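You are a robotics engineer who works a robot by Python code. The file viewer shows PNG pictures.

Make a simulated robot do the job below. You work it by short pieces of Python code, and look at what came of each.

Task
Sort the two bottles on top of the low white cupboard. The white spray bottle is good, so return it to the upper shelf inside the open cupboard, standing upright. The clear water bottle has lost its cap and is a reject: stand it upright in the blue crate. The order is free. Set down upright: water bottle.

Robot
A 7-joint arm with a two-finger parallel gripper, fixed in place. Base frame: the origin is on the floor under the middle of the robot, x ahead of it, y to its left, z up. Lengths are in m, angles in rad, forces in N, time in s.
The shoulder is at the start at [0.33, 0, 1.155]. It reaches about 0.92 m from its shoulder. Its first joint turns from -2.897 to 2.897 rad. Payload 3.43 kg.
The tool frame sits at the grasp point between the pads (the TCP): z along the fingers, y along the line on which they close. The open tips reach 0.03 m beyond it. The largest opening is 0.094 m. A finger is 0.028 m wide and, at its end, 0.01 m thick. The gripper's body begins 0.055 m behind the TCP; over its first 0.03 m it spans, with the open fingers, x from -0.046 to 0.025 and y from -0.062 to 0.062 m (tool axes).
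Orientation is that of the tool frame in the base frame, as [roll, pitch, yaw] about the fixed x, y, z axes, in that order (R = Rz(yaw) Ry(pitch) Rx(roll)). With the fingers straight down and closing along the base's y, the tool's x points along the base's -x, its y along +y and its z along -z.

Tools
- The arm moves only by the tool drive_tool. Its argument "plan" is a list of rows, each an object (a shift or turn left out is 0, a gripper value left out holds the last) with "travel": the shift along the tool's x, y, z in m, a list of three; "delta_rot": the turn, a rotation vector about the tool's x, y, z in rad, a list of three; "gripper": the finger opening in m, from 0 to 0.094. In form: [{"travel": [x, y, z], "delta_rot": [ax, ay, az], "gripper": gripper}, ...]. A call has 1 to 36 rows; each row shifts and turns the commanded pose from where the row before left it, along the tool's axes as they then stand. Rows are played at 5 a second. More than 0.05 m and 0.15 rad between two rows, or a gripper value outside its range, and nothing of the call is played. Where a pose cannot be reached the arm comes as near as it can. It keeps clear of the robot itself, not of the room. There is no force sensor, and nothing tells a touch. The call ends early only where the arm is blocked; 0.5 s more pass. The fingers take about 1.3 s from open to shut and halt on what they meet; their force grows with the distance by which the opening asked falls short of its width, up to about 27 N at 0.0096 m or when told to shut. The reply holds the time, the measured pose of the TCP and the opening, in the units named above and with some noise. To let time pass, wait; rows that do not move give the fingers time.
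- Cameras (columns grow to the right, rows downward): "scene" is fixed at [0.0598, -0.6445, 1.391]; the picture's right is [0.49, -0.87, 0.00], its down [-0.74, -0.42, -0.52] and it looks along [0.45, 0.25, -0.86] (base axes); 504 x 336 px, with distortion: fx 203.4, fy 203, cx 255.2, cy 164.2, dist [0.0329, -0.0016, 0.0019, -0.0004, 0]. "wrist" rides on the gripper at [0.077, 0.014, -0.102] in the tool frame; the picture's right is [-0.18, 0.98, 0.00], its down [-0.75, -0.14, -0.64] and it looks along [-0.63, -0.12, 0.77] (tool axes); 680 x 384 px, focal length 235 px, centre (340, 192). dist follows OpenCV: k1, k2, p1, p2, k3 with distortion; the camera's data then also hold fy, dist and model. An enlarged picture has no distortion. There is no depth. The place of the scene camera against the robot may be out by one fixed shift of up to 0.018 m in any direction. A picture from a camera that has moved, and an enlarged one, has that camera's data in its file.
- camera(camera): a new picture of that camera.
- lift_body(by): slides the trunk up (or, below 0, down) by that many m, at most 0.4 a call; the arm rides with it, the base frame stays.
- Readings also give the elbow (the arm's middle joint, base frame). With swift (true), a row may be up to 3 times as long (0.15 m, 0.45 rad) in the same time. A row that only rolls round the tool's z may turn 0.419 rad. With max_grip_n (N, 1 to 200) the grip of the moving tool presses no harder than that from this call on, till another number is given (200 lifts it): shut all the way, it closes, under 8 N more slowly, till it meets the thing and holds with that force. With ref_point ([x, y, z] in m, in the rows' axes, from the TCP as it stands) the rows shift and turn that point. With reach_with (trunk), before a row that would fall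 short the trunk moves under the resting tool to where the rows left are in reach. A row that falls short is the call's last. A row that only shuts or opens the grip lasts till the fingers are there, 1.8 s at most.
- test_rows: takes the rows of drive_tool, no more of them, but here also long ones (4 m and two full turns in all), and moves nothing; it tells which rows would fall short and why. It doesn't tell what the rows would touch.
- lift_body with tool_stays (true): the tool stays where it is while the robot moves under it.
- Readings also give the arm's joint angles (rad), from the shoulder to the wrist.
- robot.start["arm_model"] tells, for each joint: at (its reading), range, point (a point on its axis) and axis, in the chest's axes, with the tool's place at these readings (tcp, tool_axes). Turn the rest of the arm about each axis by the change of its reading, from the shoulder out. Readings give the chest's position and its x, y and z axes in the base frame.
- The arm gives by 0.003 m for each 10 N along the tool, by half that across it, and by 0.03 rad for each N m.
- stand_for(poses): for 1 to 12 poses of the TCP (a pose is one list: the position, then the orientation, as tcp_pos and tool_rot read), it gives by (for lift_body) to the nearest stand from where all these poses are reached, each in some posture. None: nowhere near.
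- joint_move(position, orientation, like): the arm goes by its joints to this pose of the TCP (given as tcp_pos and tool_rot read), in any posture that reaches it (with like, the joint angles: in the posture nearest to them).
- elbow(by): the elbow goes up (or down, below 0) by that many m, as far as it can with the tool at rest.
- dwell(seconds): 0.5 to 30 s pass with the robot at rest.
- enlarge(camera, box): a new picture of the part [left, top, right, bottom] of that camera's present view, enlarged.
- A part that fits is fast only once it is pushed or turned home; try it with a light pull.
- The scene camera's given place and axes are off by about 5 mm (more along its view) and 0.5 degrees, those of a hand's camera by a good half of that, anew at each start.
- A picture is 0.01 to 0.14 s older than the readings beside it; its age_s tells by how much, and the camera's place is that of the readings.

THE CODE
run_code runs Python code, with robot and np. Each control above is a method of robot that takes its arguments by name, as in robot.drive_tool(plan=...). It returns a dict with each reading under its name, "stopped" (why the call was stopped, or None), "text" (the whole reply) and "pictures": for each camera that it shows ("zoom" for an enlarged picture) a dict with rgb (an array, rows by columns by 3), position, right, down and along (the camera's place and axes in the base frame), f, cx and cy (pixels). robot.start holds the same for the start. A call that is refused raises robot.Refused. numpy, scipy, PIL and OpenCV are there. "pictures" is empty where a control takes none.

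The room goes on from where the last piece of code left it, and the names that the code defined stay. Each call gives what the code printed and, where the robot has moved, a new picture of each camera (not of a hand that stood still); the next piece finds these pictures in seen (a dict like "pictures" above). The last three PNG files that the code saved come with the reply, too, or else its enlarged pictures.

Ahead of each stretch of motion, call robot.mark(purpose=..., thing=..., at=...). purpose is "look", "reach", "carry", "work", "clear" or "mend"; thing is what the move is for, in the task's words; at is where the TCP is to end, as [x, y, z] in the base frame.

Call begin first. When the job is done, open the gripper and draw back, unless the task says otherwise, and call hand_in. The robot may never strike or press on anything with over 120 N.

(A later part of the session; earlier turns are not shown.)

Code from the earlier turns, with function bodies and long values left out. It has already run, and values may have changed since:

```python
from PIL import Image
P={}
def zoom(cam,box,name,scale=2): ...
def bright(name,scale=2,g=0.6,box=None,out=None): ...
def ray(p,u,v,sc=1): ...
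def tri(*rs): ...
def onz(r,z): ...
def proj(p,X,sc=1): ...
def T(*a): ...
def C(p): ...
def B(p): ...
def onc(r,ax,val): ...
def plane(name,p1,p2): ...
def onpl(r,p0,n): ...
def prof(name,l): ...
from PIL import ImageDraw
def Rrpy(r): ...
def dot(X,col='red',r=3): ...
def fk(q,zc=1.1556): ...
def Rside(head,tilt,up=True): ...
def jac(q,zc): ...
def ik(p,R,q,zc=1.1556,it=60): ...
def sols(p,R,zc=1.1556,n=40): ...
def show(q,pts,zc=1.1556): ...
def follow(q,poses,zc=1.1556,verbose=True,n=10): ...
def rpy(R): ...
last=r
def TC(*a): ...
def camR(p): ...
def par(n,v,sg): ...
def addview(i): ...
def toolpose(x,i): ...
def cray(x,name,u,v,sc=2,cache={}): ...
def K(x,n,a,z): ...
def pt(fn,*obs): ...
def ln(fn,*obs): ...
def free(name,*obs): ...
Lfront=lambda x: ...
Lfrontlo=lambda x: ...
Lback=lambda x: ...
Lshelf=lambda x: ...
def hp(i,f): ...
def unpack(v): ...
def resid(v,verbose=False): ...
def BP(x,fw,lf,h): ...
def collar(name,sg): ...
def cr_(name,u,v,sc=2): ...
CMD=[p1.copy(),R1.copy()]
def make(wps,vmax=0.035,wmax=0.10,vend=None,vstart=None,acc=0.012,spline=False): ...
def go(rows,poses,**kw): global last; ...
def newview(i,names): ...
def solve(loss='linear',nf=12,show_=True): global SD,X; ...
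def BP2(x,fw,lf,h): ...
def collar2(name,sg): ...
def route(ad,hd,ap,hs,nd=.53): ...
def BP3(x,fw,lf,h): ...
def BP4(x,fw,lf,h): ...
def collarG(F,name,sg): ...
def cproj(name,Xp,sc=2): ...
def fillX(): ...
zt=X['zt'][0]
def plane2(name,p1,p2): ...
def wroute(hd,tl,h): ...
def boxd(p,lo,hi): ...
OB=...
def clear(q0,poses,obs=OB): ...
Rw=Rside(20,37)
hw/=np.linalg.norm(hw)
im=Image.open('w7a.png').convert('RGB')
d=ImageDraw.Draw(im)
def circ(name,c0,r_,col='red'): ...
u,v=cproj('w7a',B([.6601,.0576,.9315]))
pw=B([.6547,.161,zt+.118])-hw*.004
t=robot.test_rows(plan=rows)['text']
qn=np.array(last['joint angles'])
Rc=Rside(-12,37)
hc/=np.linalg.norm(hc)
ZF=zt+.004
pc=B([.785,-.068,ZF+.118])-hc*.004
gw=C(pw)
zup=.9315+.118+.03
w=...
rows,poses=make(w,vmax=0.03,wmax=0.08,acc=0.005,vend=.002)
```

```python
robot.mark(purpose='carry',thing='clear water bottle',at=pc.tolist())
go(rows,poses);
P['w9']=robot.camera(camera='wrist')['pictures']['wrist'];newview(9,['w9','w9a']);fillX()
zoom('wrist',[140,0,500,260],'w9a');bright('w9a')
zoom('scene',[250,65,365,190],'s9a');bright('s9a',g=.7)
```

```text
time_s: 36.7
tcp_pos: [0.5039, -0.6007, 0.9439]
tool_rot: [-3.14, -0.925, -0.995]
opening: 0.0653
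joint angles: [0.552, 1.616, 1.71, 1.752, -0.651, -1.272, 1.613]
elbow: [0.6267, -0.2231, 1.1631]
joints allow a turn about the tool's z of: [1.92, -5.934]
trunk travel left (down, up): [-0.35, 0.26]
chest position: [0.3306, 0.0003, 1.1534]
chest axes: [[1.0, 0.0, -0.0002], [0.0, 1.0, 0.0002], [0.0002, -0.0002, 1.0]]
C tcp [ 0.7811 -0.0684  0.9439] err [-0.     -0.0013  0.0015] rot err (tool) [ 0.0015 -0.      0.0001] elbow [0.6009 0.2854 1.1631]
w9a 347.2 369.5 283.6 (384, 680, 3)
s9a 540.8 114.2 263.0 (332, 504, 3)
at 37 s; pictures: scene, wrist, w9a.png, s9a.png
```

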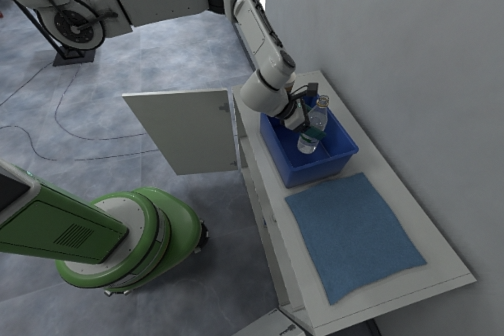

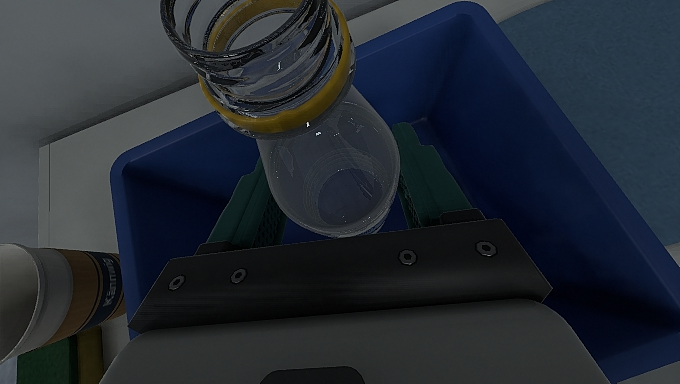

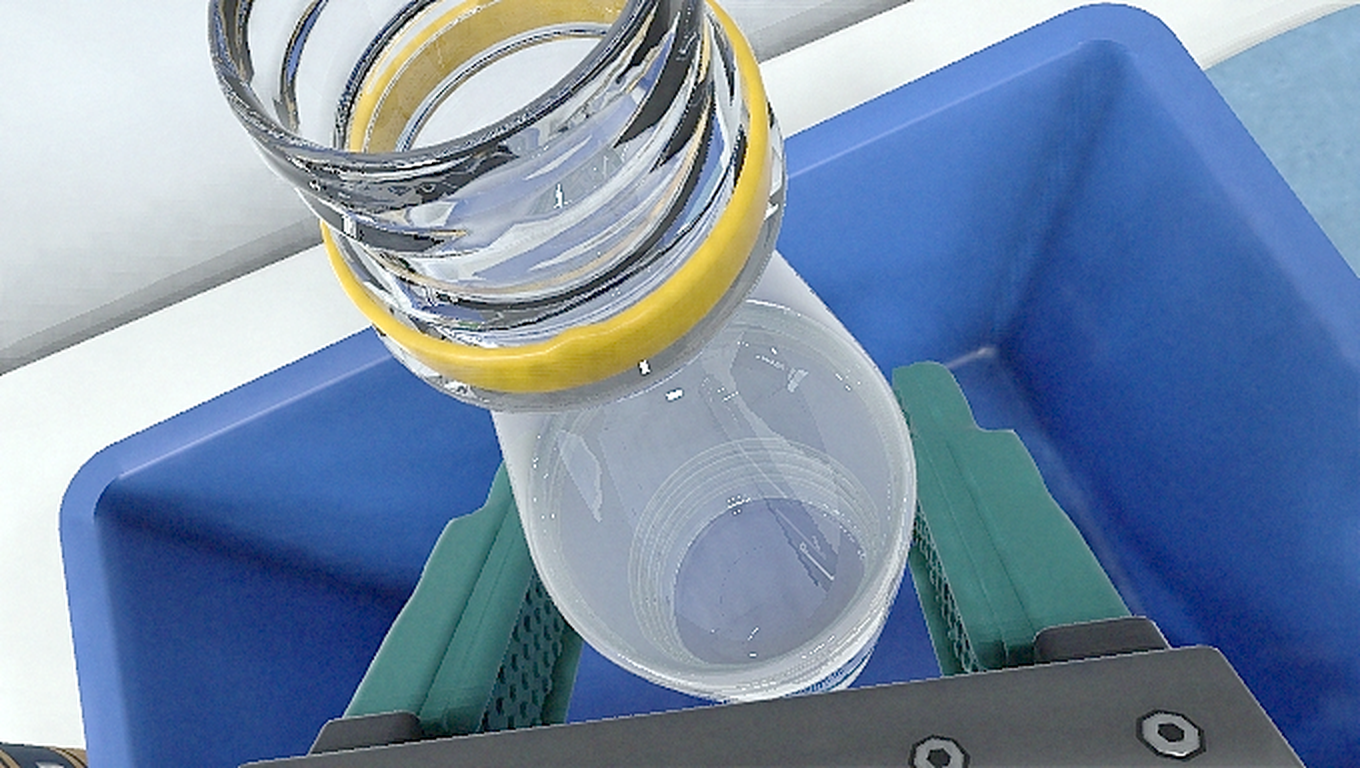

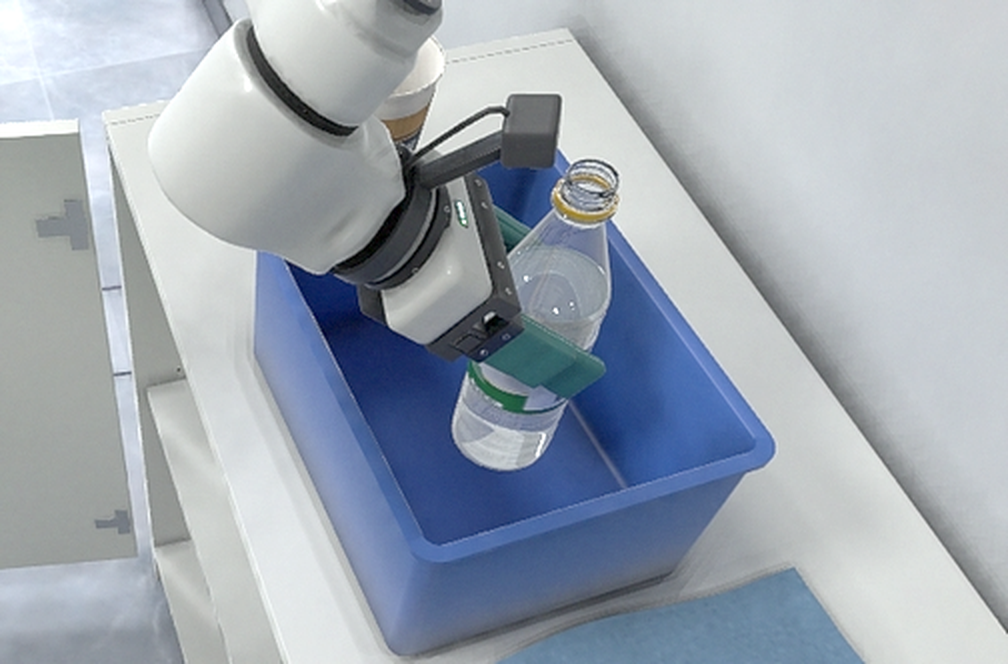

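```python
pc2=CMD[0]+[0,0,-.0228]
rows,poses=make([(pc2,Rc,None)],vmax=0.008,acc=0.003,vend=.0015)
robot.mark(purpose='carry',thing='clear water bottle',at=pc2.tolist())
go(rows,poses);
zoom('wrist',[140,0,500,260],'w10a');bright('w10a')
zoom('scene',[275,85,345,170],'s10a');bright('s10a',g=.7)
```

```text
time_s: 37.9
tcp_pos: [0.504, -0.6001, 0.9219]
tool_rot: [-3.139, -0.929, -0.996]
opening: 0.0653
joint angles: [0.559, 1.59, 1.745, 1.745, -0.609, -1.258, 1.585]
elbow: [0.6235, -0.2251, 1.1557]
joints allow a turn about the tool's z of: [1.92, -5.934]
trunk travel left (down, up): [-0.35, 0.26]
chest position: [0.33, -0.0005, 1.1548]
chest axes: [[1.0, 0.0, -0.0001], [0.0, 1.0, 0.0], [0.0001, 0.0, 1.0]]
C tcp [ 0.7807 -0.068   0.9219] err [-0.0004 -0.0008  0.0023] rot err (tool) [0.0017 0.004  0.0007] elbow [0.6001 0.2817 1.1557]
w10a 347.2 369.5 283.6 (384, 680, 3)
s10a 794.5 38.9 309.1 (332, 504, 3)
at 38 s; pictures: scene, wrist, w10a.png, s10a.png
```

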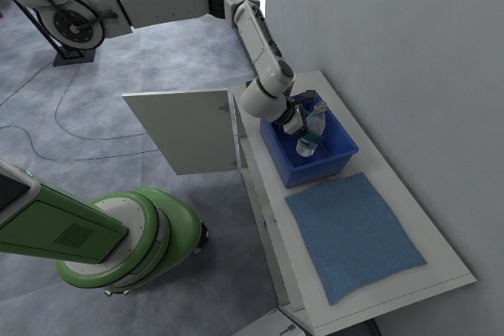

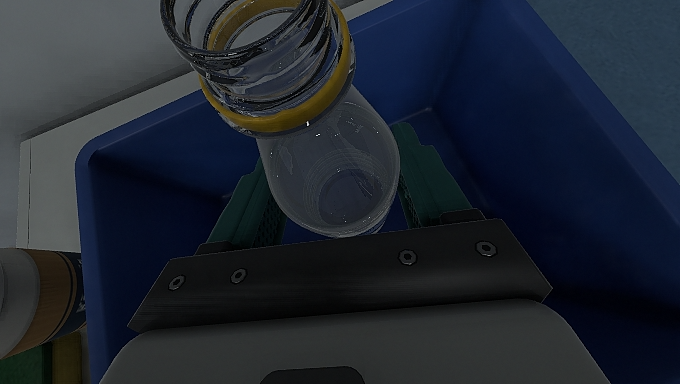

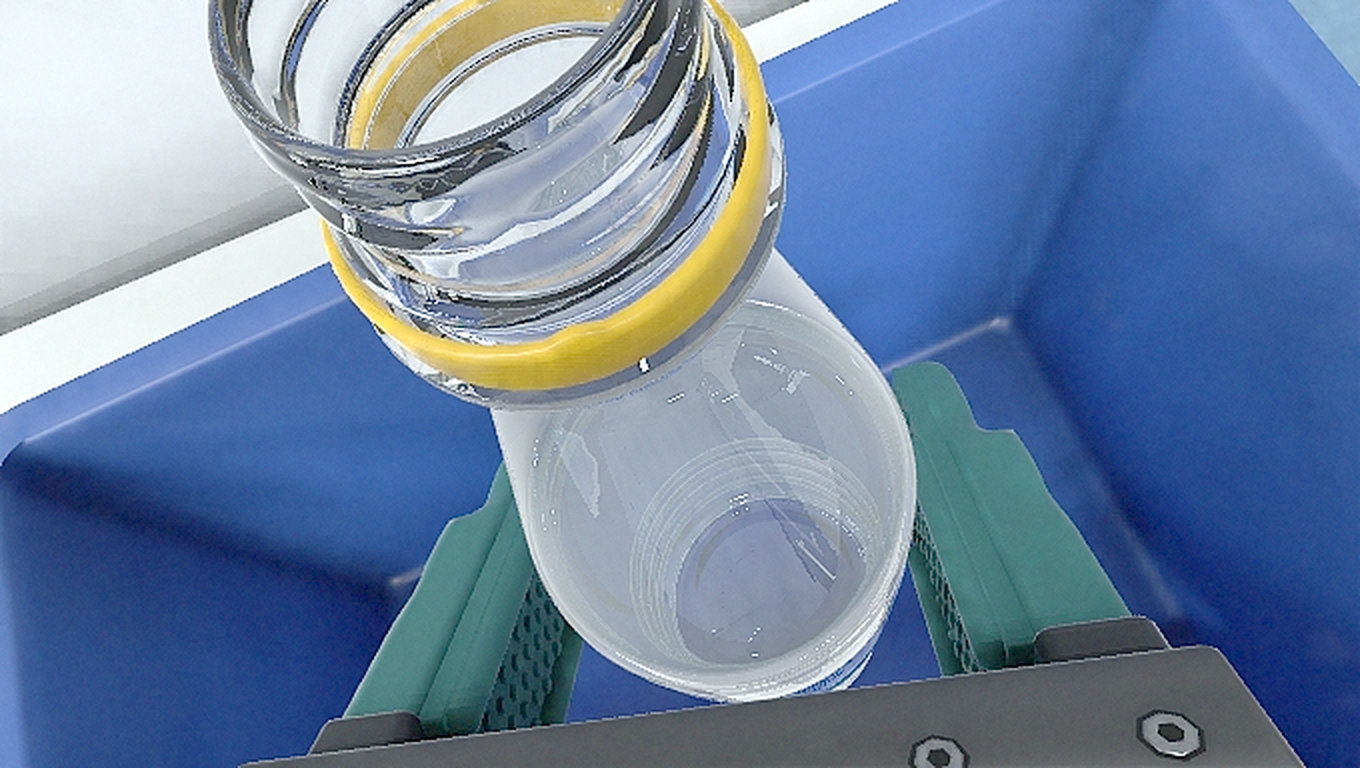

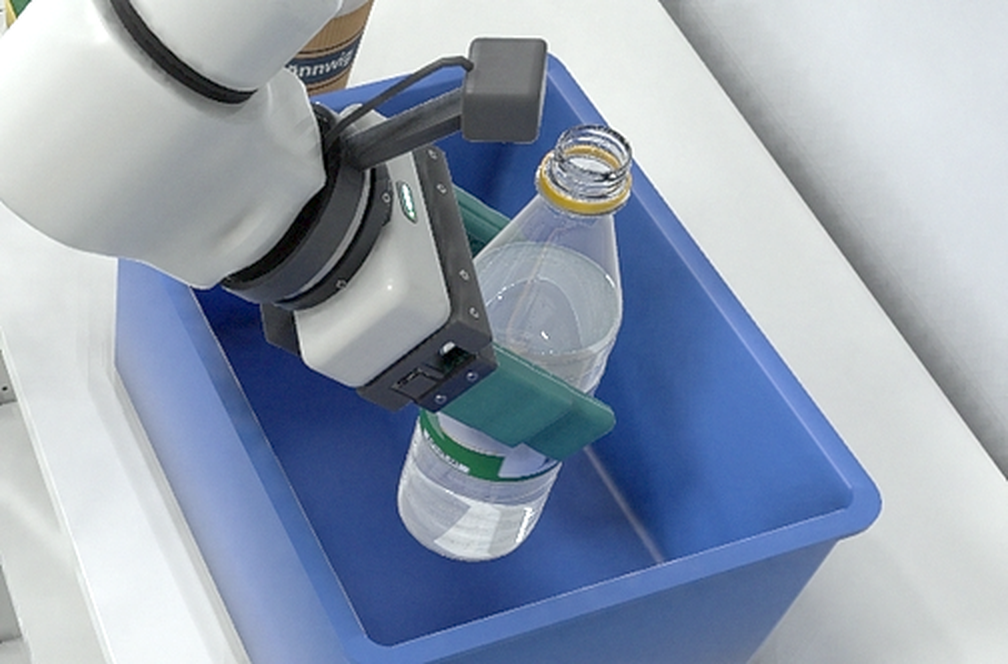

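```python
p0=CMD[0].copy()
pe=p0-Rc[:,2]*.16+[0,0,.06]
rows,poses=make([(p0-Rc[:,2]*.07+[0,0,.012],Rc,None),(pe,Rc,None)],vmax=0.035,acc=0.008)
rows=[{'gripper':0.094}]+rows
t=robot.test_rows(plan=rows)['text'];print(t)
if t.startswith('every'):
    robot.mark(purpose='clear',thing='clear water bottle',at=pe.tolist())
    go(rows,poses);
    zoom('scene',[240,55,375,195],'s11a');bright('s11a',g=.7)
```

```text
every row is in reach
time_s: 41.3
tcp_pos: [0.4343, -0.4924, 1.0759]
tool_rot: [-3.139, -0.929, -0.996]
opening: 0.0936
joint angles: [0.476, 1.838, 1.456, 2.143, -0.93, -1.592, 1.494]
elbow: [0.6297, -0.1958, 1.2577]
joints allow a turn about the tool's z of: [1.047, -4.887]
trunk travel left (down, up): [-0.35, 0.26]
chest position: [0.33, -0.0006, 1.1548]
chest axes: [[1.0, 0.0, -0.0001], [0.0, 1.0, 0.0001], [0.0001, -0.0001, 1.0]]
C tcp [ 0.6553 -0.0411  1.0759] err [-0.0008 -0.0005  0.    ] rot err (tool) [0.0017 0.004  0.0007] elbow [0.5837 0.3068 1.2577]
s11a 483.6 128.9 258.4 (332, 504, 3)
at 41 s; pictures: scene, wrist, s11a.png
```

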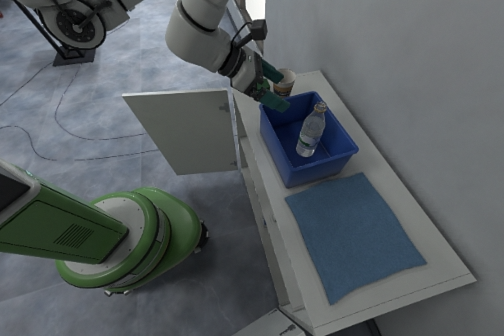

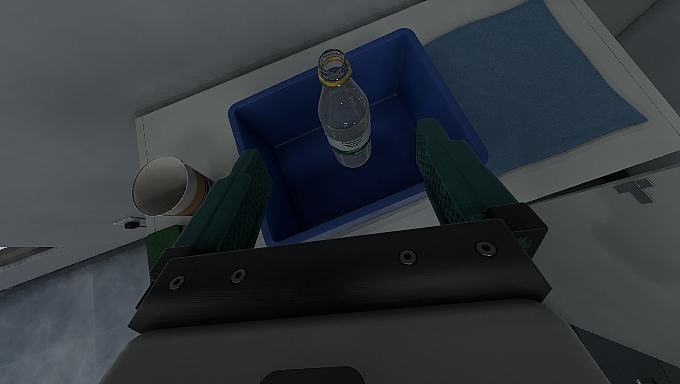

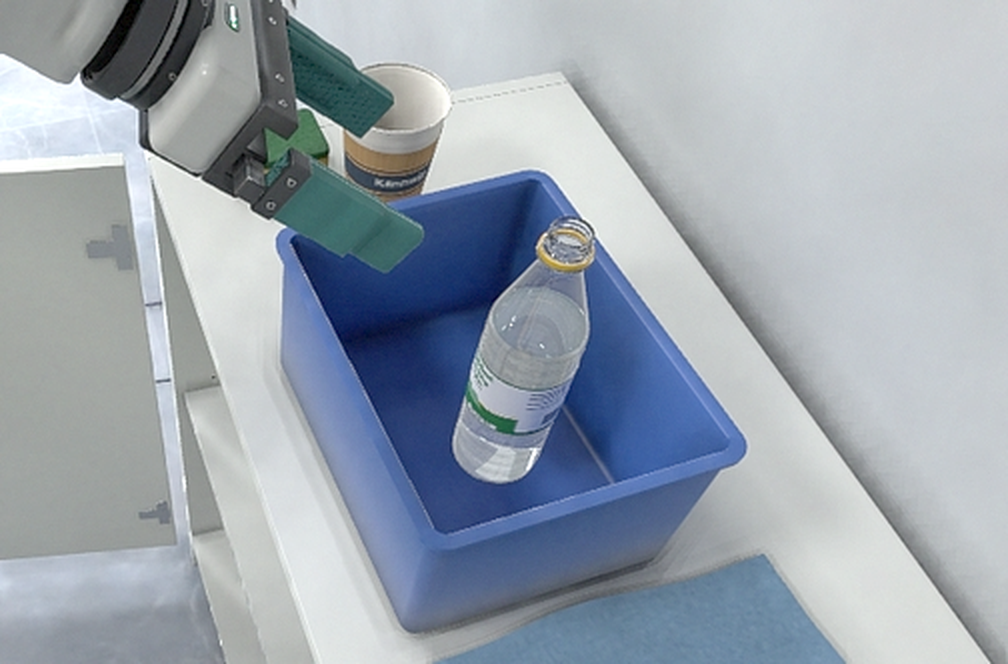

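```python
P['w11']=seen['wrist'];newview(11,['w11','w11a']);fillX()
print('mouth',TC(cr_('s11a',571,234),cr_('w11',331.5,58,1)))
print('base near edge s',C(onz(cr_('s11a',492,483),ZF+.004)),' w',C(onz(cr_('w11',353,168,1),ZF+.004)))
print('rim inner',[C(onz(cr_('s11a',u,v),.9315)) for u,v in [(292,238),(540,180),(732,446),(442,534)]])
a=P['s0']['rgb'].astype(int);b=seen['scene']['rgb'].astype(int)
Image.fromarray(np.clip(np.abs(a-b)*4,0,255).astype(np.uint8)).resize((1008,672)).save('diff.png')
```

```text
mouth (array([ 0.7852, -0.0685,  1.0167]), array([0.0014, 0.0014]))
base near edge s [ 0.7703 -0.0977  0.8084]  w [ 0.7543 -0.0574  0.8084]
rim inner [array([0.6603, 0.0579, 0.9315]), array([0.8494, 0.0669, 0.9315]), array([ 0.8612, -0.1802,  0.9315]), array([ 0.6733, -0.1905,  0.9315])]
at 41 s; pictures: diff.png
```

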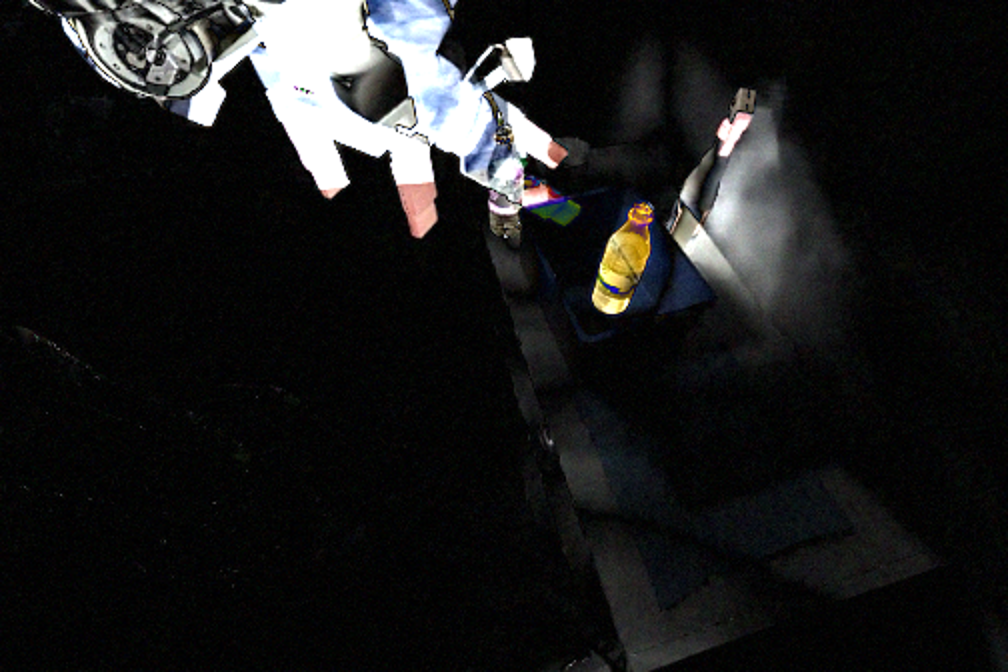

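Request:
hand_in()

```text
Handed in.
```

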